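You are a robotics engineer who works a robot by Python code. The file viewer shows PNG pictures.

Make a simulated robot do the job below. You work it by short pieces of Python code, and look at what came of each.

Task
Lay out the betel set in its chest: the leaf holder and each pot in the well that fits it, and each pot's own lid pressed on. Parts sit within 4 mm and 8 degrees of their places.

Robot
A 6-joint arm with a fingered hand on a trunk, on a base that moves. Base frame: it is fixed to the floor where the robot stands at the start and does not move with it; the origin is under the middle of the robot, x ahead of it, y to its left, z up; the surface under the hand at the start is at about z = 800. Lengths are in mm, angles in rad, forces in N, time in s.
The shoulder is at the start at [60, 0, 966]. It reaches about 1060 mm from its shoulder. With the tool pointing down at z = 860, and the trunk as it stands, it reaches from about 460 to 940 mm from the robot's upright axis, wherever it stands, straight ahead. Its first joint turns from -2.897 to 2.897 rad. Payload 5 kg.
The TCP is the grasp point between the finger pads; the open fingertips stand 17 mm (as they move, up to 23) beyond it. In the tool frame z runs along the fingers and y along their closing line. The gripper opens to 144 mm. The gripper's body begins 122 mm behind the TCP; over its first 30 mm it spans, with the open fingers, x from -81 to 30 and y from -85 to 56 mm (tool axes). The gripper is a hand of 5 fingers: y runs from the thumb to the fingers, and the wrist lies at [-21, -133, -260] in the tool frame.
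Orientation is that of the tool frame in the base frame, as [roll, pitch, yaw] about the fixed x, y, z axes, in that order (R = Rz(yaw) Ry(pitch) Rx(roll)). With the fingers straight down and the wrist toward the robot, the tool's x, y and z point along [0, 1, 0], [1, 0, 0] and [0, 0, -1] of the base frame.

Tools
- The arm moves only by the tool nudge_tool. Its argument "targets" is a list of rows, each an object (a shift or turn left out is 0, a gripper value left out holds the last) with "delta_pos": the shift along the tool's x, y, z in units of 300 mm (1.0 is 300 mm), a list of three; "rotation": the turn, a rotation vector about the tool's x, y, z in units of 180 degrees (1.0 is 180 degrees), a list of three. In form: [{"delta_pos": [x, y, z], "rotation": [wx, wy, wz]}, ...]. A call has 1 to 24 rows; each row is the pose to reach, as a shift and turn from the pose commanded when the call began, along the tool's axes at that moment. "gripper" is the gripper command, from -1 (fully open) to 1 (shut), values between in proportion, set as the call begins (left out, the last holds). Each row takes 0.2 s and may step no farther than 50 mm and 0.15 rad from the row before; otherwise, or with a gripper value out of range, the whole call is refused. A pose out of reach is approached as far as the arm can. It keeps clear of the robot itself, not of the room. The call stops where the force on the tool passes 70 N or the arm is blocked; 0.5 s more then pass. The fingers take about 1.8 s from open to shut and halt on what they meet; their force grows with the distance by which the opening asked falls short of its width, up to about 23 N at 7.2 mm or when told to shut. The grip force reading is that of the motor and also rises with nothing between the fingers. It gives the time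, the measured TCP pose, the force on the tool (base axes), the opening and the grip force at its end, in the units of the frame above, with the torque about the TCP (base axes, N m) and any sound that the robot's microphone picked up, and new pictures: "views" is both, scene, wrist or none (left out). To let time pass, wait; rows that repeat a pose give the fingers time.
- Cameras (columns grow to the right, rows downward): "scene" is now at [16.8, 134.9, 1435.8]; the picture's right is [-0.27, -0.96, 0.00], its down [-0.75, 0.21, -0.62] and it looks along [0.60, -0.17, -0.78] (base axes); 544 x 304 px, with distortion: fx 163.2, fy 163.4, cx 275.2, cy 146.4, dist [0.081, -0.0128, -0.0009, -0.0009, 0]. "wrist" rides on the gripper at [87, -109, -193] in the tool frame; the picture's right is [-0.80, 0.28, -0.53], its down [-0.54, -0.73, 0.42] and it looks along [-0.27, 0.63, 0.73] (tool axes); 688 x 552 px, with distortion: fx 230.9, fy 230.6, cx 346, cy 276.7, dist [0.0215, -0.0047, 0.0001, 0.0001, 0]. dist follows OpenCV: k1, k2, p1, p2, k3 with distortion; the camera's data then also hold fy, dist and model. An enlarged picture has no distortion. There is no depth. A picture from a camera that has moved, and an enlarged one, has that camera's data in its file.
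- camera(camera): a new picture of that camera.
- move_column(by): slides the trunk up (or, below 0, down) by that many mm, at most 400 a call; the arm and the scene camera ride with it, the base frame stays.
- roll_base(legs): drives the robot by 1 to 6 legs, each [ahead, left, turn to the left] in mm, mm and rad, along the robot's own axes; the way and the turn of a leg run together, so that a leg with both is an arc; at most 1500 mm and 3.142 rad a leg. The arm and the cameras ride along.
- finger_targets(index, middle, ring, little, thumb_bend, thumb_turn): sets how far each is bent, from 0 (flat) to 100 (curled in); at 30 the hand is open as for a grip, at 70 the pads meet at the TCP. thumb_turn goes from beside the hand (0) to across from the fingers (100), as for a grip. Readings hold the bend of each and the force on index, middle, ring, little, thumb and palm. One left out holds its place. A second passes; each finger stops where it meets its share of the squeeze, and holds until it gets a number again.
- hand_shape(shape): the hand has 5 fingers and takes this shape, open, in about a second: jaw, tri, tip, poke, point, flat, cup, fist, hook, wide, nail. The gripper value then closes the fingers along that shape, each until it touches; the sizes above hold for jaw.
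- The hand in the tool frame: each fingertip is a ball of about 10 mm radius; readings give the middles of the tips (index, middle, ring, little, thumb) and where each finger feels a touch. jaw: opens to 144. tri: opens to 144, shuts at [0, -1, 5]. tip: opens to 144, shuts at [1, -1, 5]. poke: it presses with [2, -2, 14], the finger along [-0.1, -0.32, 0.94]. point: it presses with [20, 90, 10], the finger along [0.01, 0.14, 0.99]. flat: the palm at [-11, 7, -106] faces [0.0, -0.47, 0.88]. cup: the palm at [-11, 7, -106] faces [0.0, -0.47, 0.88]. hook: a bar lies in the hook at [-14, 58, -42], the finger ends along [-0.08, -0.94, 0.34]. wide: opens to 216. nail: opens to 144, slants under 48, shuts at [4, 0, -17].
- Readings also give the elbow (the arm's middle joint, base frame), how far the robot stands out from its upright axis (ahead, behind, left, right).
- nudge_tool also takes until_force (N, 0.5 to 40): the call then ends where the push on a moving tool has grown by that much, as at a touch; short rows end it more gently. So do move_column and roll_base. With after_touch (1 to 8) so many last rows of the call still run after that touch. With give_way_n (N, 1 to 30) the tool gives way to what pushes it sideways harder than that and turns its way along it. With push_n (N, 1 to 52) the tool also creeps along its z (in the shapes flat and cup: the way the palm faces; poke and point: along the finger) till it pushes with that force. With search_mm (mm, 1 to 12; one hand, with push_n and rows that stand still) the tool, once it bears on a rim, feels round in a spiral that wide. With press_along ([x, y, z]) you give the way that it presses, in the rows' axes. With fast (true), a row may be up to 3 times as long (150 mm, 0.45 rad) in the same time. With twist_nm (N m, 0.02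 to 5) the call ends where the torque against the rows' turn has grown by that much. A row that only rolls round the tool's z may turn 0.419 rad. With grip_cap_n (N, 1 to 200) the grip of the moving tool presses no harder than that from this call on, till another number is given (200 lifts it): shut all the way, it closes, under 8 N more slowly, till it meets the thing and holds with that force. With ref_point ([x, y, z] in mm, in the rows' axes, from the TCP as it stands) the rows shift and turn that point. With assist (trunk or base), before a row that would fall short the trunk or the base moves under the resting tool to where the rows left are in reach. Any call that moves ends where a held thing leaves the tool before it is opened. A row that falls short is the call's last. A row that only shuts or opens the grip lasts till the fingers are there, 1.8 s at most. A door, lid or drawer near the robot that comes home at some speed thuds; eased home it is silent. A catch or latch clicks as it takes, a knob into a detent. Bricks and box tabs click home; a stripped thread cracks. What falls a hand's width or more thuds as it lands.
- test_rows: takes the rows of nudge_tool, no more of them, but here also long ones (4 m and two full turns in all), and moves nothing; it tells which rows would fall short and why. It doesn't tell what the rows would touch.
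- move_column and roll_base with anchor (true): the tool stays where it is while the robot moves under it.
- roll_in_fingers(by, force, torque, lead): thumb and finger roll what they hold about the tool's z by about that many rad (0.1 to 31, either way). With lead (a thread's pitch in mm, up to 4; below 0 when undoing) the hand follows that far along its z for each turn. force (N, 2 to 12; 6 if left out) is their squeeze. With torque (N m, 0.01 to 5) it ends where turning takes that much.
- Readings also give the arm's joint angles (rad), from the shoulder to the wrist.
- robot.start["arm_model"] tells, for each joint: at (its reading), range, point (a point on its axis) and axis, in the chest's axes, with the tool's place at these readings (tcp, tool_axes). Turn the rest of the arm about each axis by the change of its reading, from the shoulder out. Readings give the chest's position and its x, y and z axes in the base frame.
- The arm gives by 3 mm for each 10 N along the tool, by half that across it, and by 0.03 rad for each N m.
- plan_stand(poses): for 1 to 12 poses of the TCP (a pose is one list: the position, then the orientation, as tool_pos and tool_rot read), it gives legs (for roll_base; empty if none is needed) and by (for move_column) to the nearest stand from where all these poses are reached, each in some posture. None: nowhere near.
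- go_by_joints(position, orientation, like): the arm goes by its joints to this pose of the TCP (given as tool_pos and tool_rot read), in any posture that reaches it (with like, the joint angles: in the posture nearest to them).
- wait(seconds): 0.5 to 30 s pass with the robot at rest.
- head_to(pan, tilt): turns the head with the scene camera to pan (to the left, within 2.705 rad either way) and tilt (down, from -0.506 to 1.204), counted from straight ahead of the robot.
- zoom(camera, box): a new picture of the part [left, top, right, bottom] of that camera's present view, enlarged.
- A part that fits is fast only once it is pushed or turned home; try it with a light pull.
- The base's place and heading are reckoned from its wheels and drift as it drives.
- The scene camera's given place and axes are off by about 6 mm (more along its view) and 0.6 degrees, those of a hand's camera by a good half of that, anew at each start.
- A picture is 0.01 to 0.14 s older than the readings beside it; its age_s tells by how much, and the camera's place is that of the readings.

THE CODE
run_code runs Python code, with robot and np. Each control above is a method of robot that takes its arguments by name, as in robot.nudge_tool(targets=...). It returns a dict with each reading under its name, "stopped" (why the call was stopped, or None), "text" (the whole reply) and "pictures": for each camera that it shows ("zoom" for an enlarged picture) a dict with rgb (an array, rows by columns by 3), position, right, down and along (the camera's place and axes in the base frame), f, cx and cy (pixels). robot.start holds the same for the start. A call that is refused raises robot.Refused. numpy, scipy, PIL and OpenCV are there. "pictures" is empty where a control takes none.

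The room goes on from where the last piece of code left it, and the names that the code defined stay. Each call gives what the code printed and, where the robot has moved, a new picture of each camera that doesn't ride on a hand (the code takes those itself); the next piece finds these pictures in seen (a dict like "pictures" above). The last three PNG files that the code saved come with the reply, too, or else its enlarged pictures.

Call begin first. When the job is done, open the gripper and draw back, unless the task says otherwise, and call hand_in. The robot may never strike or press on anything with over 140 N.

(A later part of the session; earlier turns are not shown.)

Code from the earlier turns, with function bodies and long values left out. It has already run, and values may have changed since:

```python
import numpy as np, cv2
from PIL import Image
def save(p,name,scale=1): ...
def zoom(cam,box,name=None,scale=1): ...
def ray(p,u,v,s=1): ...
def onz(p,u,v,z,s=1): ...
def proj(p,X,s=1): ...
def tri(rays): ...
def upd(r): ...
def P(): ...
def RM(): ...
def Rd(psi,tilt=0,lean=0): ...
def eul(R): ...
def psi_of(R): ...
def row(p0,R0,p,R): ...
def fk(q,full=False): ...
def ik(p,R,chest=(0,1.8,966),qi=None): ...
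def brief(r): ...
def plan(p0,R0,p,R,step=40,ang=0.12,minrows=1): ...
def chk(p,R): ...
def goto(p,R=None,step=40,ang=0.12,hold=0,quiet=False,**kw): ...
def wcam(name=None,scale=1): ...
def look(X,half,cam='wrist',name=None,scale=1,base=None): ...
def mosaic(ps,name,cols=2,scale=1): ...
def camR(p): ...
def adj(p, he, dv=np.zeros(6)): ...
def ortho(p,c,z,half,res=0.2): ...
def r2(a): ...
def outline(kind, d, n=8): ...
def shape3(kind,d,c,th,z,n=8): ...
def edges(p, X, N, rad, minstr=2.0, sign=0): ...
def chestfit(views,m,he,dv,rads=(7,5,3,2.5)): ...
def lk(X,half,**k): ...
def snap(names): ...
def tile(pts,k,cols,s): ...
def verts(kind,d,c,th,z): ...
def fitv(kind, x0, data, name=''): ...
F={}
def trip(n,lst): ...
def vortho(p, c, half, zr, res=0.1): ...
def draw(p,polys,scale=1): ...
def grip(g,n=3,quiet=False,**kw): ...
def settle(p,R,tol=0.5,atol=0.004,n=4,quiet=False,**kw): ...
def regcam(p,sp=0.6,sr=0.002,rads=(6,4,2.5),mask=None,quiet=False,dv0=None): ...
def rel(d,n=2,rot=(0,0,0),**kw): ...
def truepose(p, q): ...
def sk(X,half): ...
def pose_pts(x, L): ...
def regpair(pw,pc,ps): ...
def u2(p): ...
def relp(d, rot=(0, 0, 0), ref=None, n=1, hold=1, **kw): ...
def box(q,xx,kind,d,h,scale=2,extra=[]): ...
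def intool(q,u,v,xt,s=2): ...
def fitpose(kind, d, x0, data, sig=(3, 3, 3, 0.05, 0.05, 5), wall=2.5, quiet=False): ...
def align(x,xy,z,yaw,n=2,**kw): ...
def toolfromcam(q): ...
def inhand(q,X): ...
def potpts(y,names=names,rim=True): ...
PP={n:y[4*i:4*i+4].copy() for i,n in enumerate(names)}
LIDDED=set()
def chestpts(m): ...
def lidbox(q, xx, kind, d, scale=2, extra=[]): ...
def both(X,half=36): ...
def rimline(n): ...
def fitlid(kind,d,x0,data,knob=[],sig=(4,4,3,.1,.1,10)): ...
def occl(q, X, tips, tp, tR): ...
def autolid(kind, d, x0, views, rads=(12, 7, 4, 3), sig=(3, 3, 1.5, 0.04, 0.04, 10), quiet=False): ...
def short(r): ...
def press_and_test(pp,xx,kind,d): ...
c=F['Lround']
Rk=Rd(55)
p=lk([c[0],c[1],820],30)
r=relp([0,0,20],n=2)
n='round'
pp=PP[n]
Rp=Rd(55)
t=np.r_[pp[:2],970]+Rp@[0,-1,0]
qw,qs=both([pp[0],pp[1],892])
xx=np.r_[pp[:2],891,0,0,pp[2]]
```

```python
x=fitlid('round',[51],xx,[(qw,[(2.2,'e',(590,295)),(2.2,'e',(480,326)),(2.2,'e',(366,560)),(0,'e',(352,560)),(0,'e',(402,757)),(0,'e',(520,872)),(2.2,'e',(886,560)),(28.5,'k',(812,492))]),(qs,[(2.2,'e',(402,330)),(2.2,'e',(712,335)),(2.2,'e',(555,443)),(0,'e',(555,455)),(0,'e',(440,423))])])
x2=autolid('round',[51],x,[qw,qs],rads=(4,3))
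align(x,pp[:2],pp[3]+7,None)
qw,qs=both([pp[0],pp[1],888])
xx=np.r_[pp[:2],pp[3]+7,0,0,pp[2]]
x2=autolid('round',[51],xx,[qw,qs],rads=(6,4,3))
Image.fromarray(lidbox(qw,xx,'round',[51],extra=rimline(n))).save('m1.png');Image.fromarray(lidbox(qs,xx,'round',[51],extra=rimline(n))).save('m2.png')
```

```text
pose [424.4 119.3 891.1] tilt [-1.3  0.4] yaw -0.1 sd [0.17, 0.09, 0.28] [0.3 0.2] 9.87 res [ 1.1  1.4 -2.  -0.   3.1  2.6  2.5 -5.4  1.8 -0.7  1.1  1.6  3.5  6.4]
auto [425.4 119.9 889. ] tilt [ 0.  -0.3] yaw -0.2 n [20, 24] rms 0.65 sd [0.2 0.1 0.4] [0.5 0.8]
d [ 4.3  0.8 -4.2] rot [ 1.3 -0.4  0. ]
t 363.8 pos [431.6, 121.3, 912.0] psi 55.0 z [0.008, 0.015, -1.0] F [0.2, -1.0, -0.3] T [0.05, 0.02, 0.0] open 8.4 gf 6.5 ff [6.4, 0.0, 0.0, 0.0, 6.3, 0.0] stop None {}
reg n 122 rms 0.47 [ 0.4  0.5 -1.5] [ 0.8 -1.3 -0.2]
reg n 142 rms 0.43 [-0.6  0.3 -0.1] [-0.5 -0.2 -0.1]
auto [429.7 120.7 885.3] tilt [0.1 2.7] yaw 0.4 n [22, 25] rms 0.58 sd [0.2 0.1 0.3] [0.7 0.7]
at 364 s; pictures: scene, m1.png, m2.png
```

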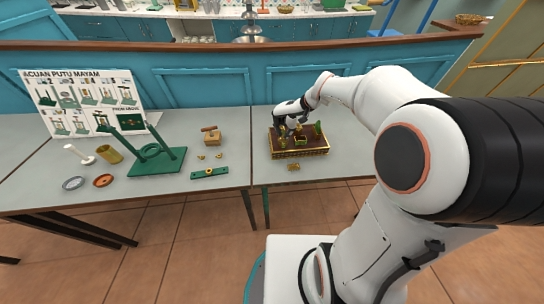

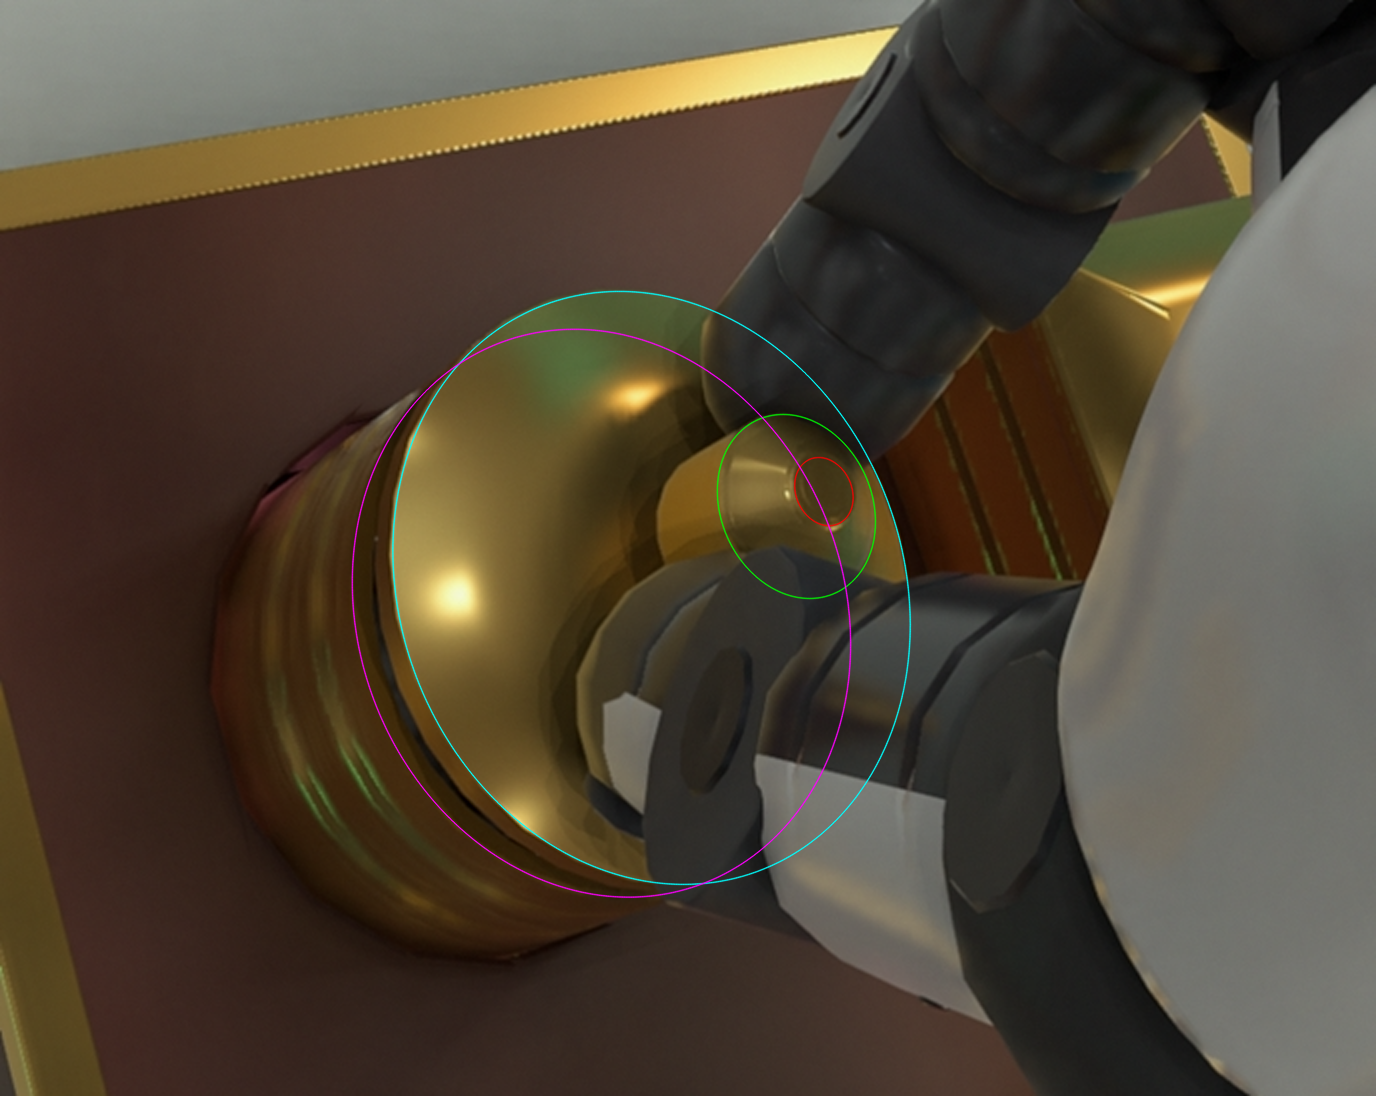

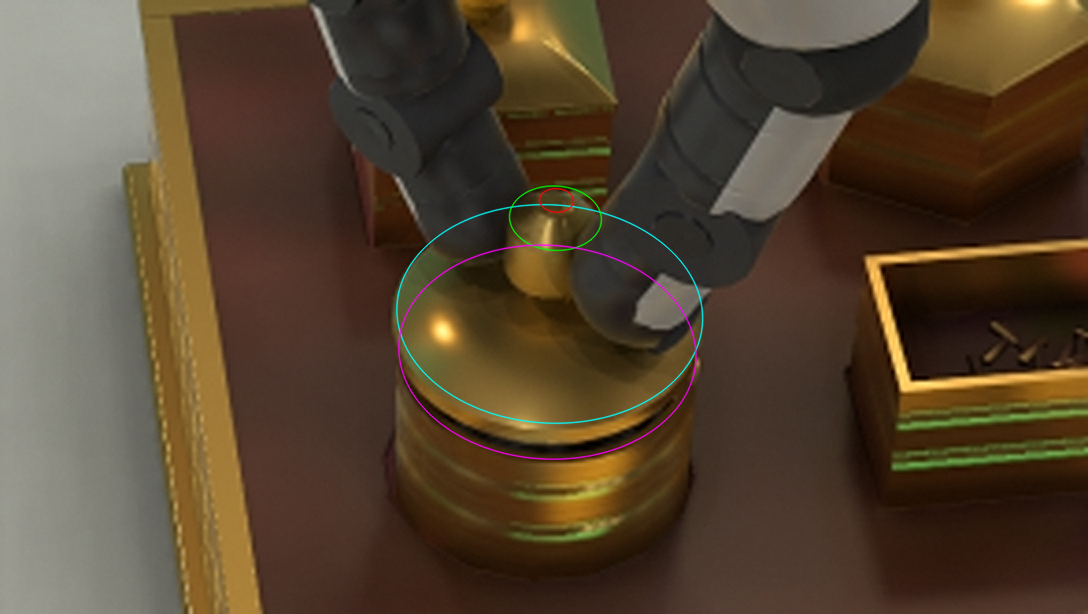

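```python
relp([-0.4,-0.4,0])
z0=P()[2]
r=relp([0,0,-11],n=11,hold=0,until_force=2.5);short(r);print('sank',z0-P()[2])
qw,qs=both([pp[0],pp[1],885])
xx=np.r_[pp[:2],pp[3],0,0,pp[2]]
mosaic([lidbox(q,xx,'round',[51],1) for q in (qw,qs)],'m1.png',2,1.4)
```

```text
clock: 366.3 | tool_pos: [430.2, 121.9, 905.9] | contact_force: [0.7, -0.5, 0.1] | opening: 8.7 | grip_force: 6.3 | finger forces: [6.1, 0.1, 0.1, 0.0, 6.6, 0.0] | fingertips: [[0.3, 13.3, 5.7], [-12.0, -3.2, -83.6], [-35.3, -6.6, -92.8], [-52.5, -8.1, -101.0], [-0.1, -18.0, 3.3]] | touch: [[0.0, 6.3, 6.3], -, -, -, [0.7, -8.4, 5.4]] | stopped in row 7: the force on the tool changed by as much as was asked; the commanded pose now lies on the row's line, as far along as the tool got
sank 5.800000000000068
reg n 117 rms 0.56 [ 0.3  1.2 -1.3] [ 2.9  0.7 -1.2]
reg n 139 rms 0.47 [-0.8  0.3 -0.2] [ 0.2 -0.7 -0.7]
at 366 s; pictures: scene, m1.png
```

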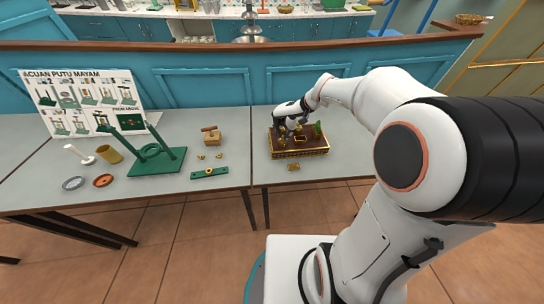

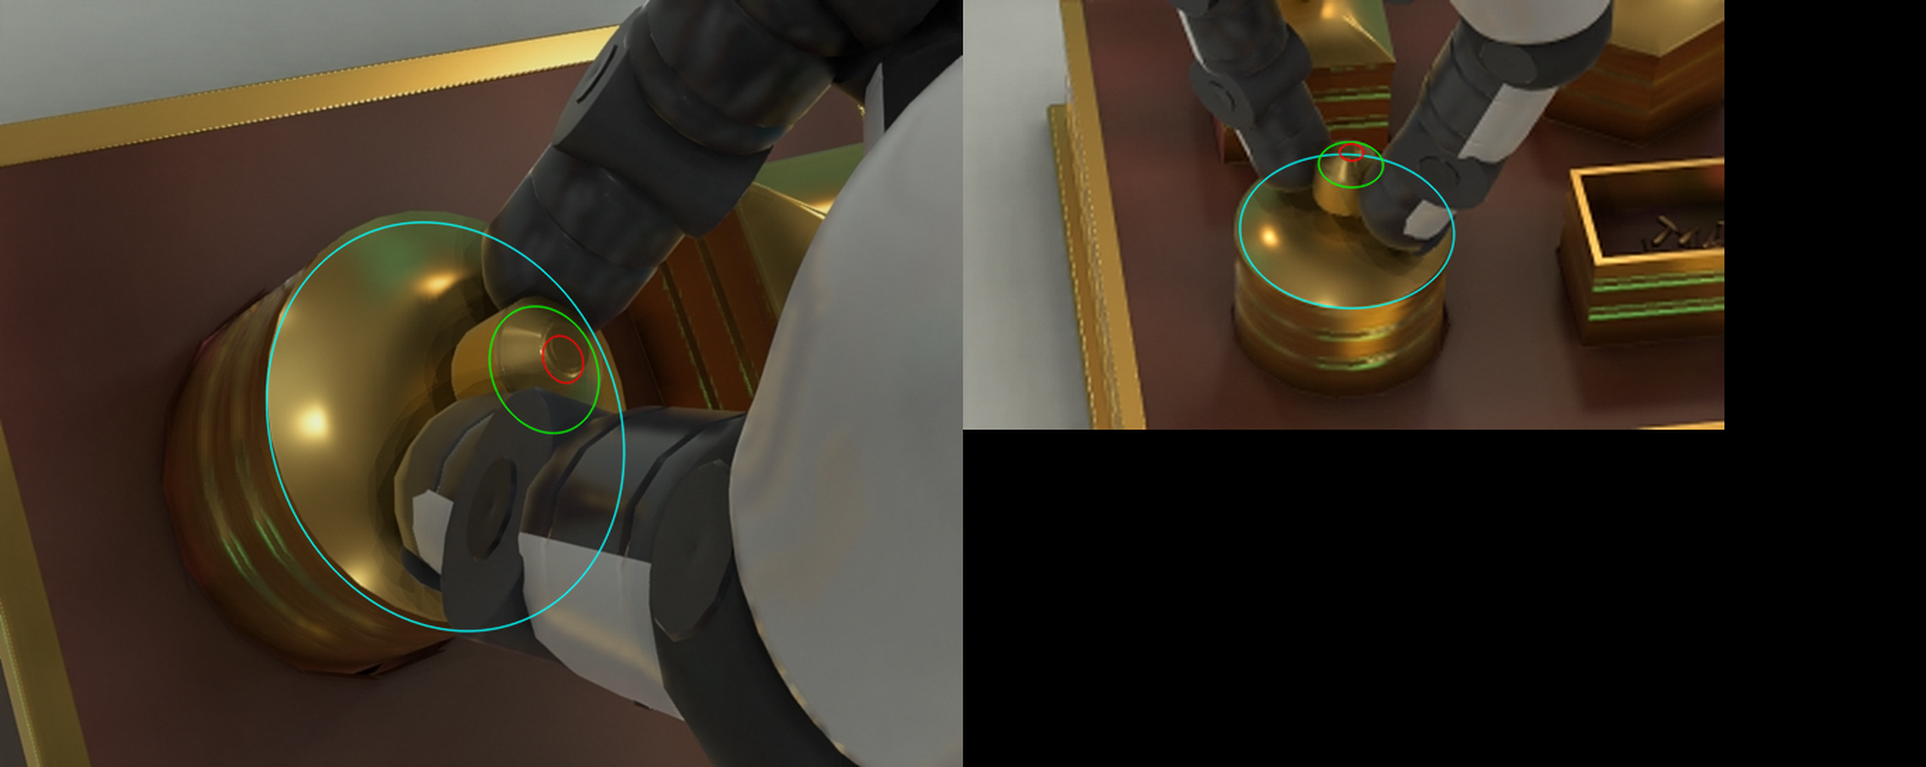

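```python
ok=press_and_test(pp,xx,'round',[51])
```

```text
clock: 369.4 | tool_pos: [430.3, 119.7, 905.3] | contact_force: [-3.5, -2.1, 14.6] | mean force: [-2.99, -2.04, 13.0] | opening: 9.5 | grip_force: 18.2 | finger forces: [19.1, 0.0, 0.1, 0.0, 22.6, 0.0] | fingertips: [[1.7, 13.4, 5.3], [-12.0, -3.2, -83.6], [-35.8, -6.4, -92.3], [-52.2, -8.2, -100.2], [-0.6, -16.8, 4.5]] | touch: [[0.3, 5.2, 4.6], -, -, -, [0.1, -8.6, 5.5]] | heard: snap
clock: 371.3 | tool_pos: [429.9, 120.5, 909.2] | contact_force: [-0.3, -0.8, -2.9] | mean force: [0.17, -0.52, -2.19] | opening: 9.1 | grip_force: 18.1 | finger forces: [18.0, 0.0, 0.0, 0.0, 18.3, 0.0] | fingertips: [[1.7, 13.4, 5.3], [-12.0, -3.2, -83.6], [-35.8, -6.4, -92.3], [-52.2, -8.2, -100.2], [-0.6, -16.8, 4.5]] | touch: [[0.4, 5.4, 5.3], -, -, -, [-0.4, -8.0, 5.5]]
clock: 373.2 | tool_pos: [431.4, 121.2, 906.3] | contact_force: [0.1, -2.5, 0.7] | opening: 8.7 | grip_force: 18.1 | finger forces: [16.4, 0.1, 0.1, 0.0, 18.0, 0.0] | fingertips: [[1.3, 13.0, 5.1], [-12.1, -4.2, -83.7], [-35.8, -6.4, -92.3], [-52.2, -8.2, -100.2], [-0.6, -16.8, 4.5]] | touch: [[0.8, 5.8, 6.0], -, -, -, [0.7, -7.5, 5.0]] | stopped in row 7: the force on the tool changed by as much as was asked; the commanded pose now lies on the row's line, as far along as the tool got
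clock: 373.9 | tool_pos: [431.8, 121.3, 906.3] | contact_force: [-1.4, -2.6, 1.0] | mean force: [-0.91, -1.71, 1.78] | opening: 8.7 | grip_force: 18.0 | finger forces: [16.3, 0.1, 0.0, 0.1, 18.7, 0.0] | fingertips: [[1.3, 13.0, 5.1], [-12.1, -4.2, -83.7], [-35.8, -6.4, -92.3], [-52.2, -8.2, -100.2], [-0.6, -16.8, 4.5]] | touch: [[0.7, 5.8, 4.9], -, -, -, [1.0, -7.9, 5.0]]
at 374 s; pictures: scene, m1.png
```

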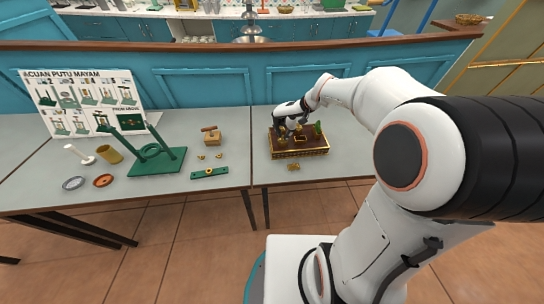

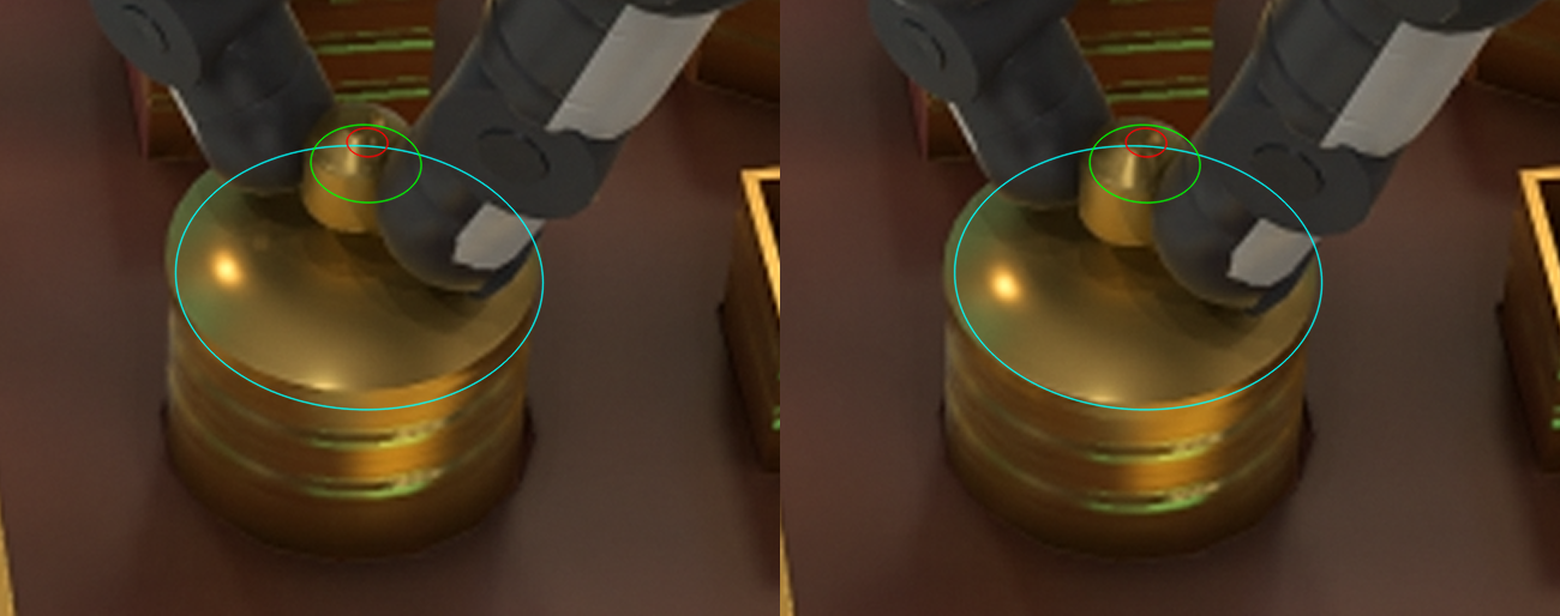

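```python
relp([-0.5,-0.8,0])
grip(0.5,4)
r=relp([0,0,75],n=4);brief(r)
LIDDED.add('round')
qw,qs=both([pp[0],pp[1],885])
mosaic([lidbox(q,xx,'round',[51],1) for q in (qw,qs)],'m1.png',2,1.2)
c=F['Lrect'];Rk=Rd(55)
print(chk([c[0],c[1],880],Rk))
goto([c[0],c[1],975],Rk,quiet=True)
goto([c[0],c[1],885],Rk,step=20,hold=1)
r=goto(np.r_[c[:2],839],Rk,step=8,until_force=3)
p=lk([c[0],c[1],820],32)
Image.fromarray(lidbox(p,np.r_[c[:2],806.3,0,0,c[2]],'rect',[57,33])).save('m2.png')
print(inhand(p,np.r_[c[:2],826]),r['fingertips'])
```

```text
g 0.5 open 36.1 gf 0.1 ff [0.1, 0.0, 0.0, 0.0, 0.0, 0.0] tips [[0.8, 29.6, 6.0], [-12.1, -5.6, -67.9], [-35.1, -10.0, -79.5], [-51.3, -11.6, -87.8], [0.3, -30.4, 4.1]] F [-0.1, -0.1, -0.3] None
t 377.7 pos [430.0, 121.4, 979.2] psi 54.9 z [0.007, 0.022, -1.0] F [1.5, 0.3, 0.4] T [0.01, 0.02, 0.03] open 36.1 gf 0.1 ff [0.0, 0.0, 0.0, 0.0, 0.0, 0.1] stop None {}
reg n 118 rms 0.33 [-1.   0.6  0.3] [ 1.2  1.  -0.1]
reg n 121 rms 0.36 [-0.7  0.2 -0.2] [-0.8 -0.3  0.3]
every row is in reach
fingertips at the last pose, as now bent (base frame): [[343.0, 92.0, 875.0], [333.0, 57.0, 948.0], [349.0, 40.0, 960.0], [362.0, 29.0, 969.0], [309.0, 44.0, 877.0]]
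t 380.3 pos [325.9, 69.6, 884.0] psi 54.7 z [-0.008, 0.0, -1.0] F [0.9, -0.2, 0.7] T [0.01, -0.01, 0.02] open 36.1 gf 0.1 ff [0.0, 0.0, 0.0, 0.0, 0.0, 0.1] stop None {}
t 383.2 pos [326.3, 69.6, 837.1] psi 55.2 z [-0.0, -0.0, -1.0] F [0.2, 0.3, 0.4] T [0.01, 0.07, -0.02] open 36.1 gf 0.1 ff [0.0, 0.1, 0.0, 0.1, 0.0, 0.0] stop None {}
[ 1.  -1.1 11.1] [[0.8, 29.6, 6.0], [-12.1, -5.6, -67.9], [-35.1, -10.0, -79.5], [-51.6, -12.5, -88.3], [0.3, -30.4, 4.1]]
at 383 s; pictures: scene, m1.png, m2.png
```

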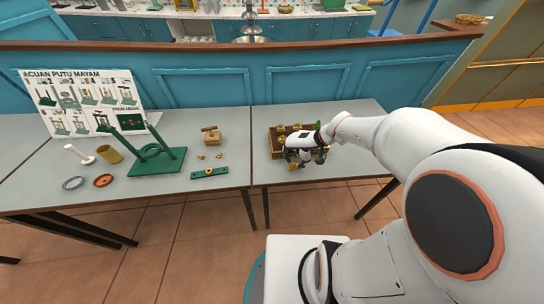

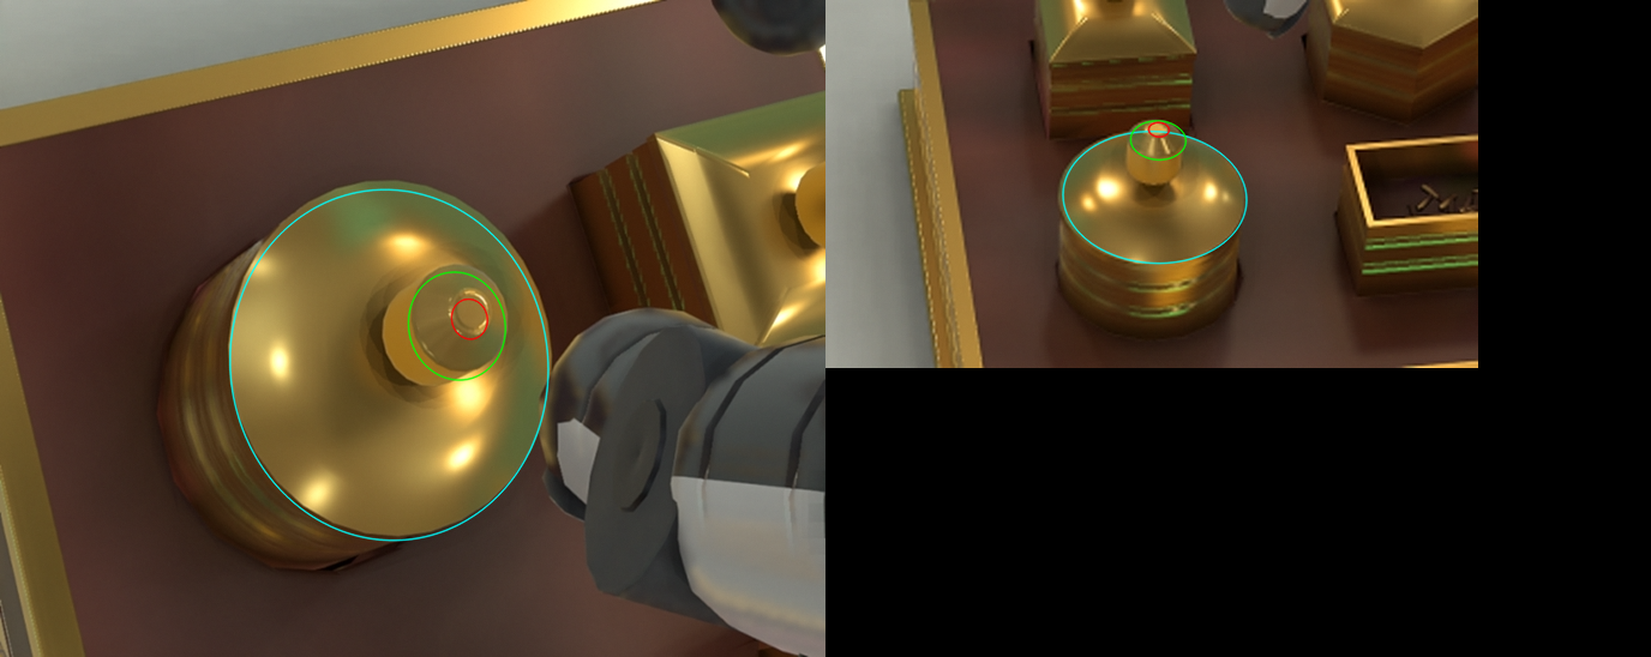

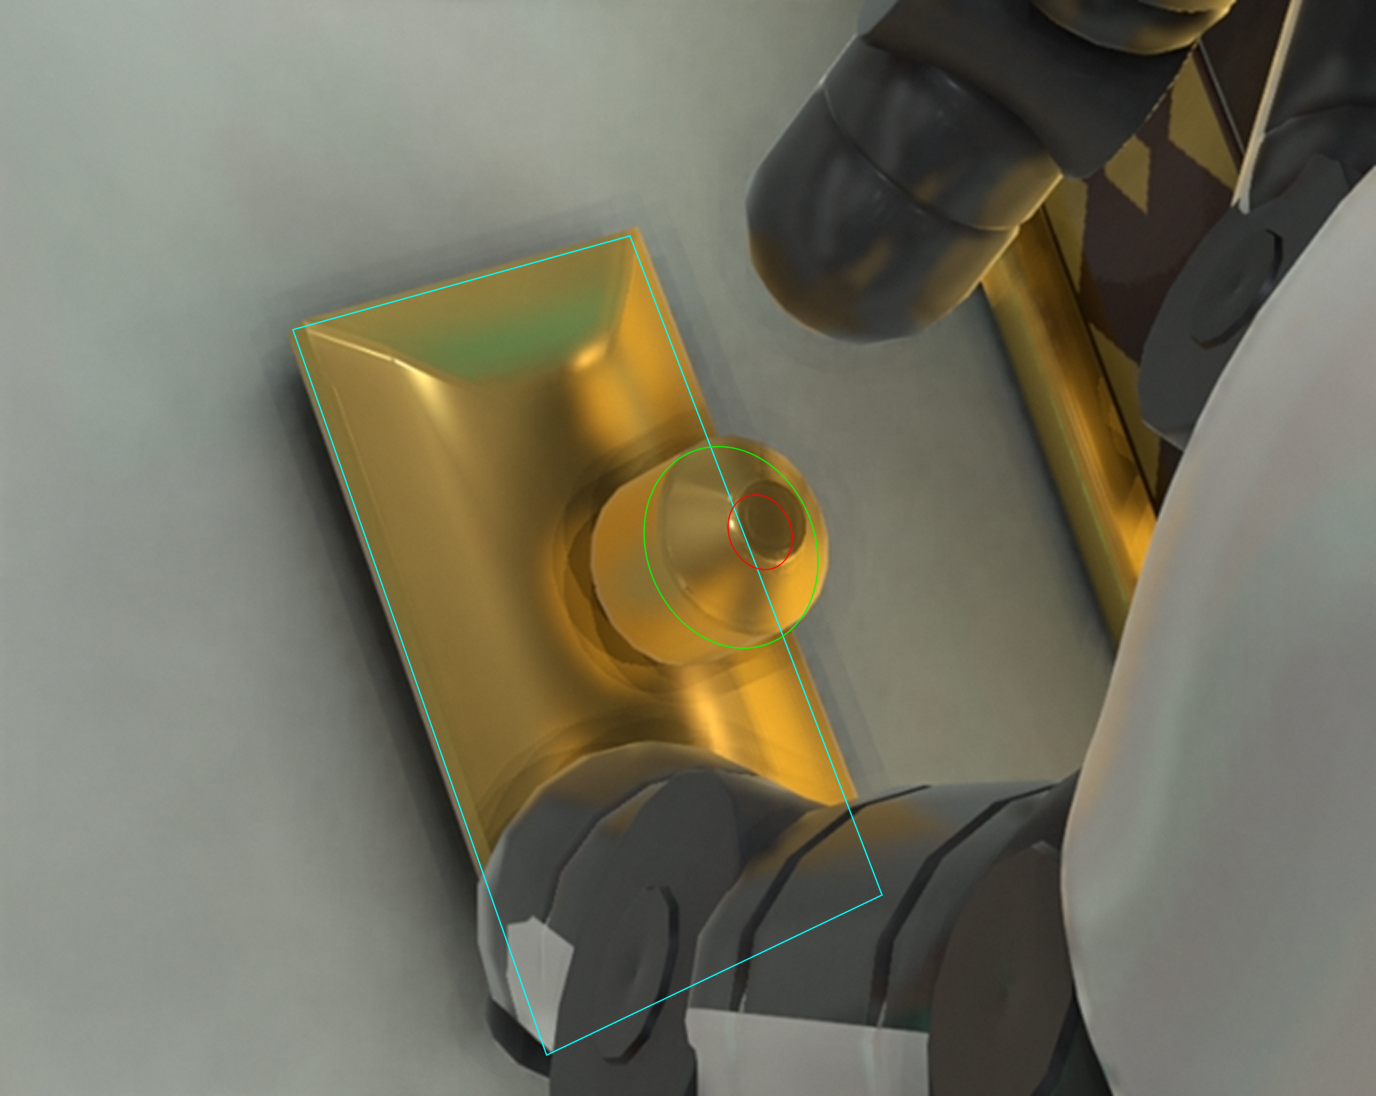

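```python
relp(RM()@[0.6,-0.3,4.9],n=2)
r=grip(1,9,grip_cap_n=6);print(r['touch'])
r=relp([0,0,20],n=2);short(r)
assert r['grip_force']>3 and r['opening']>3
goto([c[0],c[1],965],Rk,step=20,quiet=True)
n='rect';pp=PP[n];Rp=Rd(55+pp[2]-(c[2]+180))
t=np.r_[pp[:2],965]
goto(t,Rp,step=25,ang=0.09,quiet=True)
t[2]=917;goto(t,Rp,step=10,until_force=3)
qw,qs=both([pp[0],pp[1],892])
xx=np.r_[pp[:2],891,0,0,pp[2]]
Image.fromarray(lidbox(qw,xx,'rect',[57,33],extra=rimline(n))).save('m1.png');Image.fromarray(lidbox(qs,xx,'rect',[57,33],extra=rimline(n))).save('m2.png')
```

```text
g 1 open 10.5 gf 5.8 ff [5.4, 0.1, 0.0, 0.1, 5.5, 0.0] tips [[1.0, 14.2, 5.8], [-11.3, -3.7, -84.1], [-36.4, -6.8, -93.2], [-52.2, -6.7, -99.6], [0.2, -17.5, 3.9]] F [-1.2, -0.3, -0.3] None
[[0.4, 6.7, 6.0], None, None, None, [0.3, -8.1, 4.0]]
clock: 387.7 | tool_pos: [325.9, 69.0, 853.7] | contact_force: [-0.1, 0.8, -0.9] | opening: 10.4 | grip_force: 5.6 | finger forces: [5.4, 0.1, 0.0, 0.1, 5.5, 0.1] | fingertips: [[1.1, 15.6, 5.9], [-11.3, -3.7, -84.1], [-36.4, -6.8, -93.2], [-52.2, -6.7, -99.6], [0.2, -17.5, 3.9]] | touch: [[0.9, 7.2, 5.8], -, -, -, [0.0, -8.2, 3.8]]
t 394.0 pos [439.2, 33.7, 916.3] psi 51.1 z [0.003, -0.004, -1.0] F [-0.1, -0.9, 0.2] T [0.04, 0.02, 0.02] open 10.4 gf 6.0 ff [5.5, 0.1, 0.1, 0.0, 5.5, 0.0] stop None {}
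reg n 99 rms 0.57 [ 0.5 -1.7 -1.4] [5.6 0.5 1.1]
reg n 101 rms 0.42 [-0.9  0.1 -0.2] [-0.4 -0.6  0. ]
at 394 s; pictures: scene, m1.png, m2.png
```

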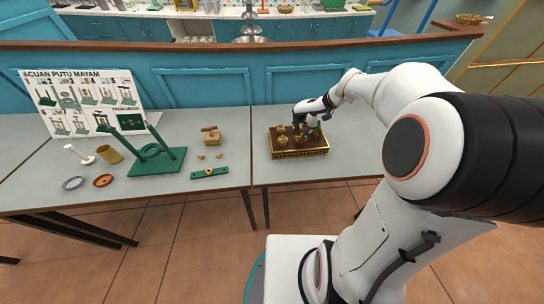

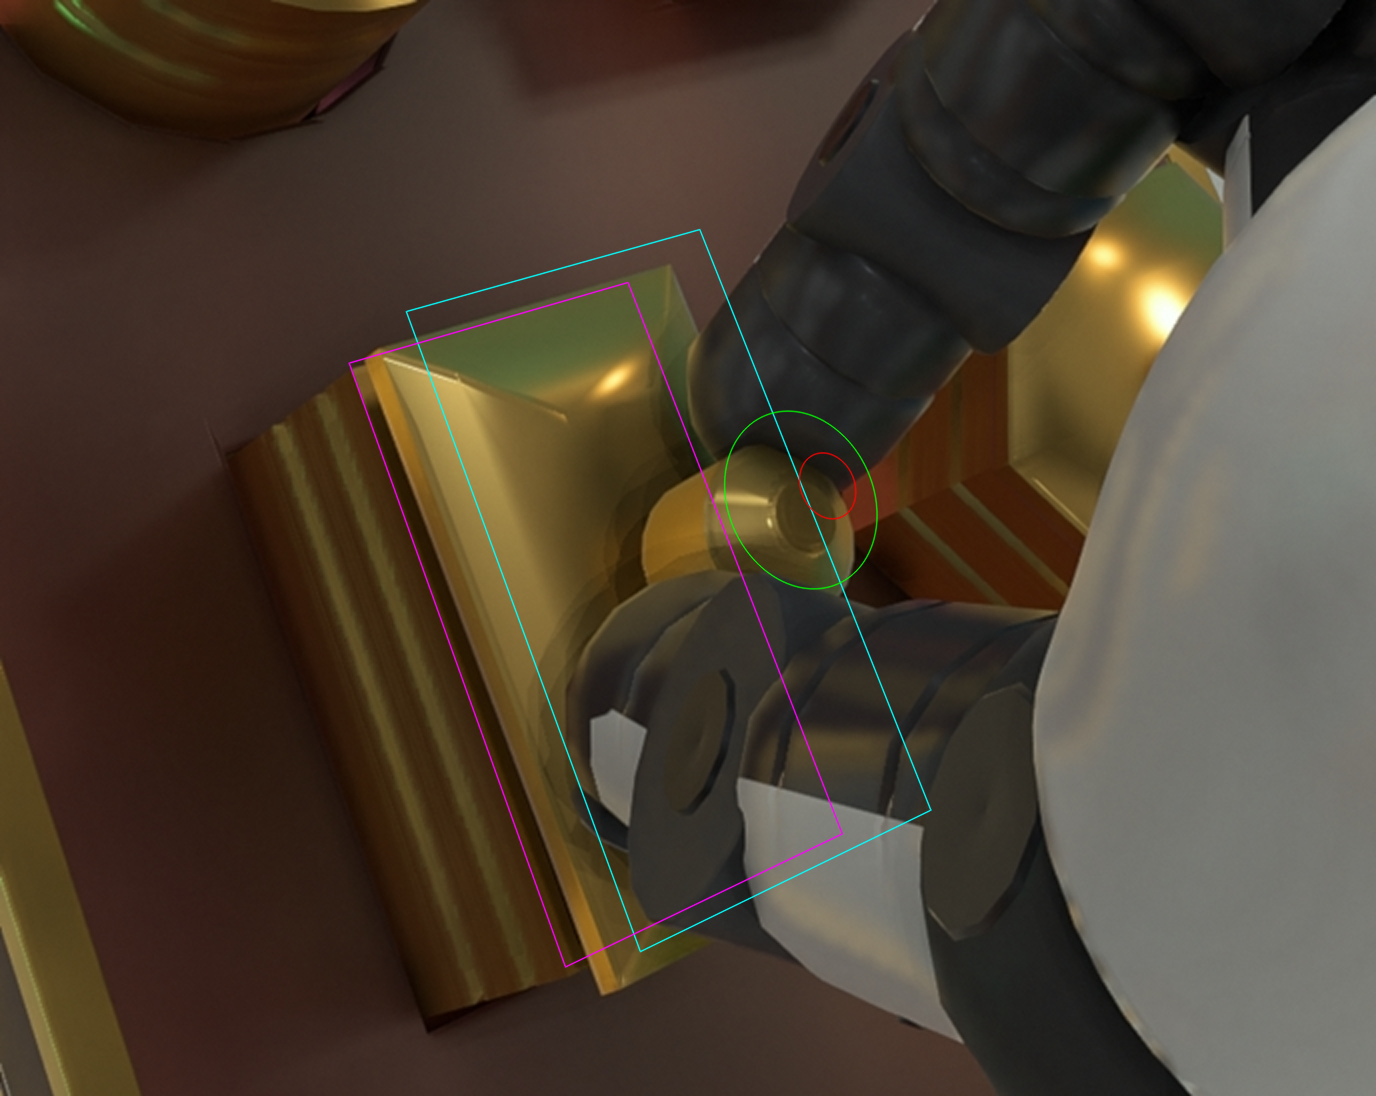

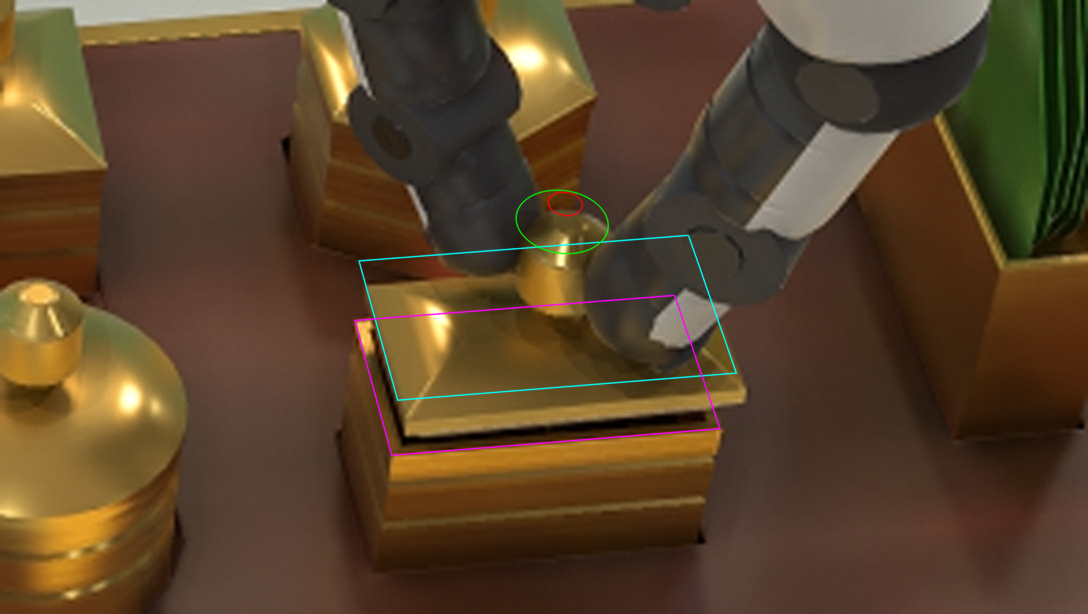

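```python
x=fitlid('rect',[57,33],xx,[(qw,[(2.2,'v',(670,264)),(2.2,'v',(379,349)),(2.2,'v',(617,988)),(0,'v',(366,359)),(0,'v',(603,995)),(28.5,'k',(806,515))]),(qs,[(2.2,'v',(366,286)),(2.2,'v',(406,424)),(2.2,'v',(746,390)),(0,'v',(406,436)),(0,'v',(745,402))])])
align(x,pp[:2],pp[3]+7.5,pp[2])
qw,qs=both([pp[0],pp[1],888])
xx=np.r_[pp[:2],pp[3]+7,0,0,pp[2]]
x2=autolid('rect',[57,33],xx,[qw,qs],rads=(6,4,3))
Image.fromarray(lidbox(qw,xx,'rect',[57,33],extra=rimline(n))).save('m1.png');Image.fromarray(lidbox(qs,xx,'rect',[57,33],extra=rimline(n))).save('m2.png')
```

```text
pose [438.4  33.2 887.2] tilt [-0.9  1.1] yaw 97.3 sd [0.15, 0.06, 0.22] [0.2 0.3] 0.16 res [-1.3  1.6 -0.7  0.9 -0.3 -1.2  1.  -0.5  0.4 -3.2 -2.1  1.2  1.6  0.1  1.9 -1.   0.4  0.6  1.1 -2.8 -0.2 -1.3]
d [ 1.4  2.1 -0.2] rot [ 0.9 -1.1 -0.3]
t 395.1 pos [439.6, 36.1, 915.3] psi 51.0 z [0.019, 0.015, -1.0] F [0.3, -0.8, -0.2] T [0.0, 0.01, -0.04] open 10.4 gf 5.9 ff [5.5, 0.0, 0.0, 0.0, 5.5, 0.0] stop None {}
reg n 94 rms 0.51 [-0.9  1.3 -0.6] [0.1 0.1 0.3]
reg n 102 rms 0.40 [-1.  -0.1 -0.2] [-0.2 -0.7  0.2]
auto [438.1  36.  889. ] tilt [0.7 1.1] yaw 97.7 n [22, 17] rms 0.56 sd [0.2 0.1 0.2] [0.5 0.6]
at 395 s; pictures: scene, m1.png, m2.png
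```

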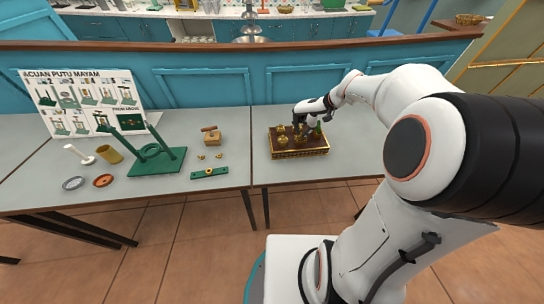

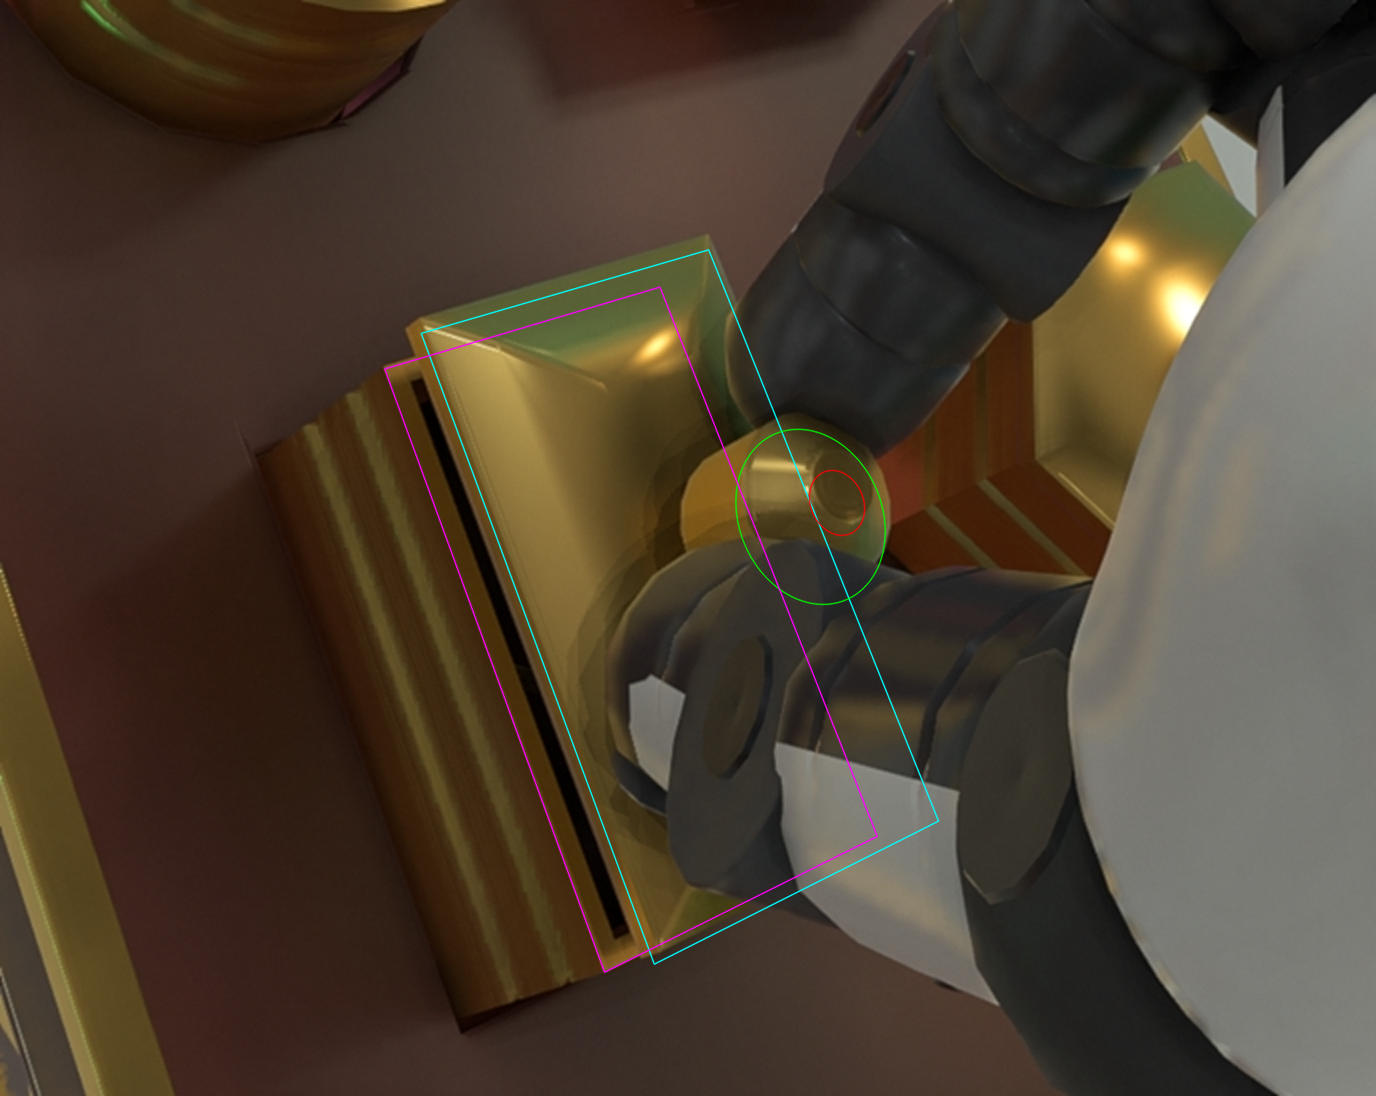

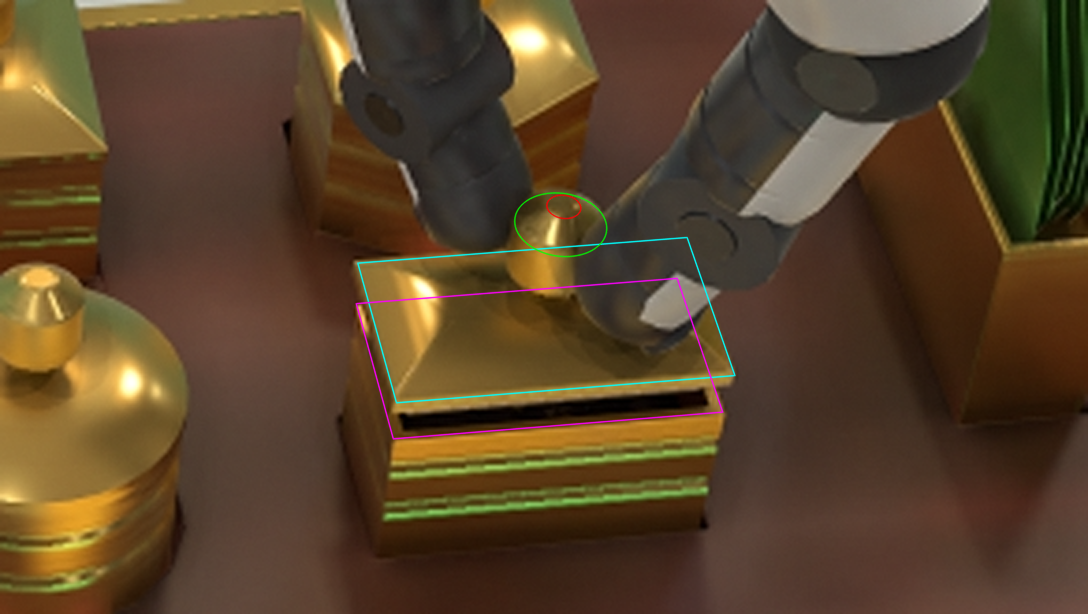

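```python
x=fitlid('rect',[57,33],np.r_[pp[:2],889,0,0,pp[2]],[(qw,[(2.2,'v',(709,235)),(2.2,'v',(418,320)),(2.2,'v',(655,952)),(0,'v',(407,329)),(0,'v',(643,957)),(28.5,'k',(838,490))]),(qs,[(2.2,'v',(354,261)),(2.2,'v',(393,403)),(2.2,'v',(731,373)),(0,'v',(393,414)),(0,'v',(730,385))])],sig=(4,4,0.4,.1,.1,10))
e=pp[:2]-x[:2];print(e)
relp([e[0],e[1],0],rot=[0,0,pp[2]-x[5]])
z0=P()[2]
r=relp([0,0,-14],n=14,hold=0,until_force=2.5);short(r);print('sank',z0-P()[2])
qw,qs=both([pp[0],pp[1],885])
xx=np.r_[pp[:2],pp[3],0,0,pp[2]]
mosaic([lidbox(q,xx,'rect',[57,33],1) for q in (qw,qs)],'m1.png',2,1.4)
```

```text
pose [439.3  36.2 887.9] tilt [ 0.3 -0.9] yaw 97.4 sd [0.14, 0.06, 0.19] [0.2 0.3] 0.16 res [-0.9 -0.  -0.7  1.4 -0.6  1.1 -0.2  0.5 -1.   0.2 -0.6 -0.5 -0.7 -1.7 -0.2 -1.8 -0.  -0.7 -1.2 -3.1 -0.8 -2.7]
[ 0.6 -0.9]
clock: 398.2 | tool_pos: [440.8, 35.9, 907.9] | contact_force: [0.1, -0.3, -0.1] | opening: 10.4 | grip_force: 6.4 | finger forces: [5.4, 0.0, 0.0, 0.1, 5.7, 0.0] | fingertips: [[0.9, 13.8, 5.9], [-11.3, -3.7, -84.1], [-36.4, -6.8, -93.2], [-52.2, -6.7, -99.6], [0.2, -17.5, 3.9]] | touch: [[0.9, 7.2, 6.6], -, -, -, [-0.3, -7.7, 4.2]] | stopped in row 11: the force on the tool changed by as much as was asked; the commanded pose now lies on the row's line, as far along as the tool got
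sank 7.899999999999977
reg n 94 rms 0.60 [ 0.1  0.3 -0.1] [ 1.9 -0.3 -1.5]
reg n 92 rms 0.48 [-0.8  0.   0.3] [-0.4 -0.4  0.1]
at 398 s; pictures: scene, m1.png
```

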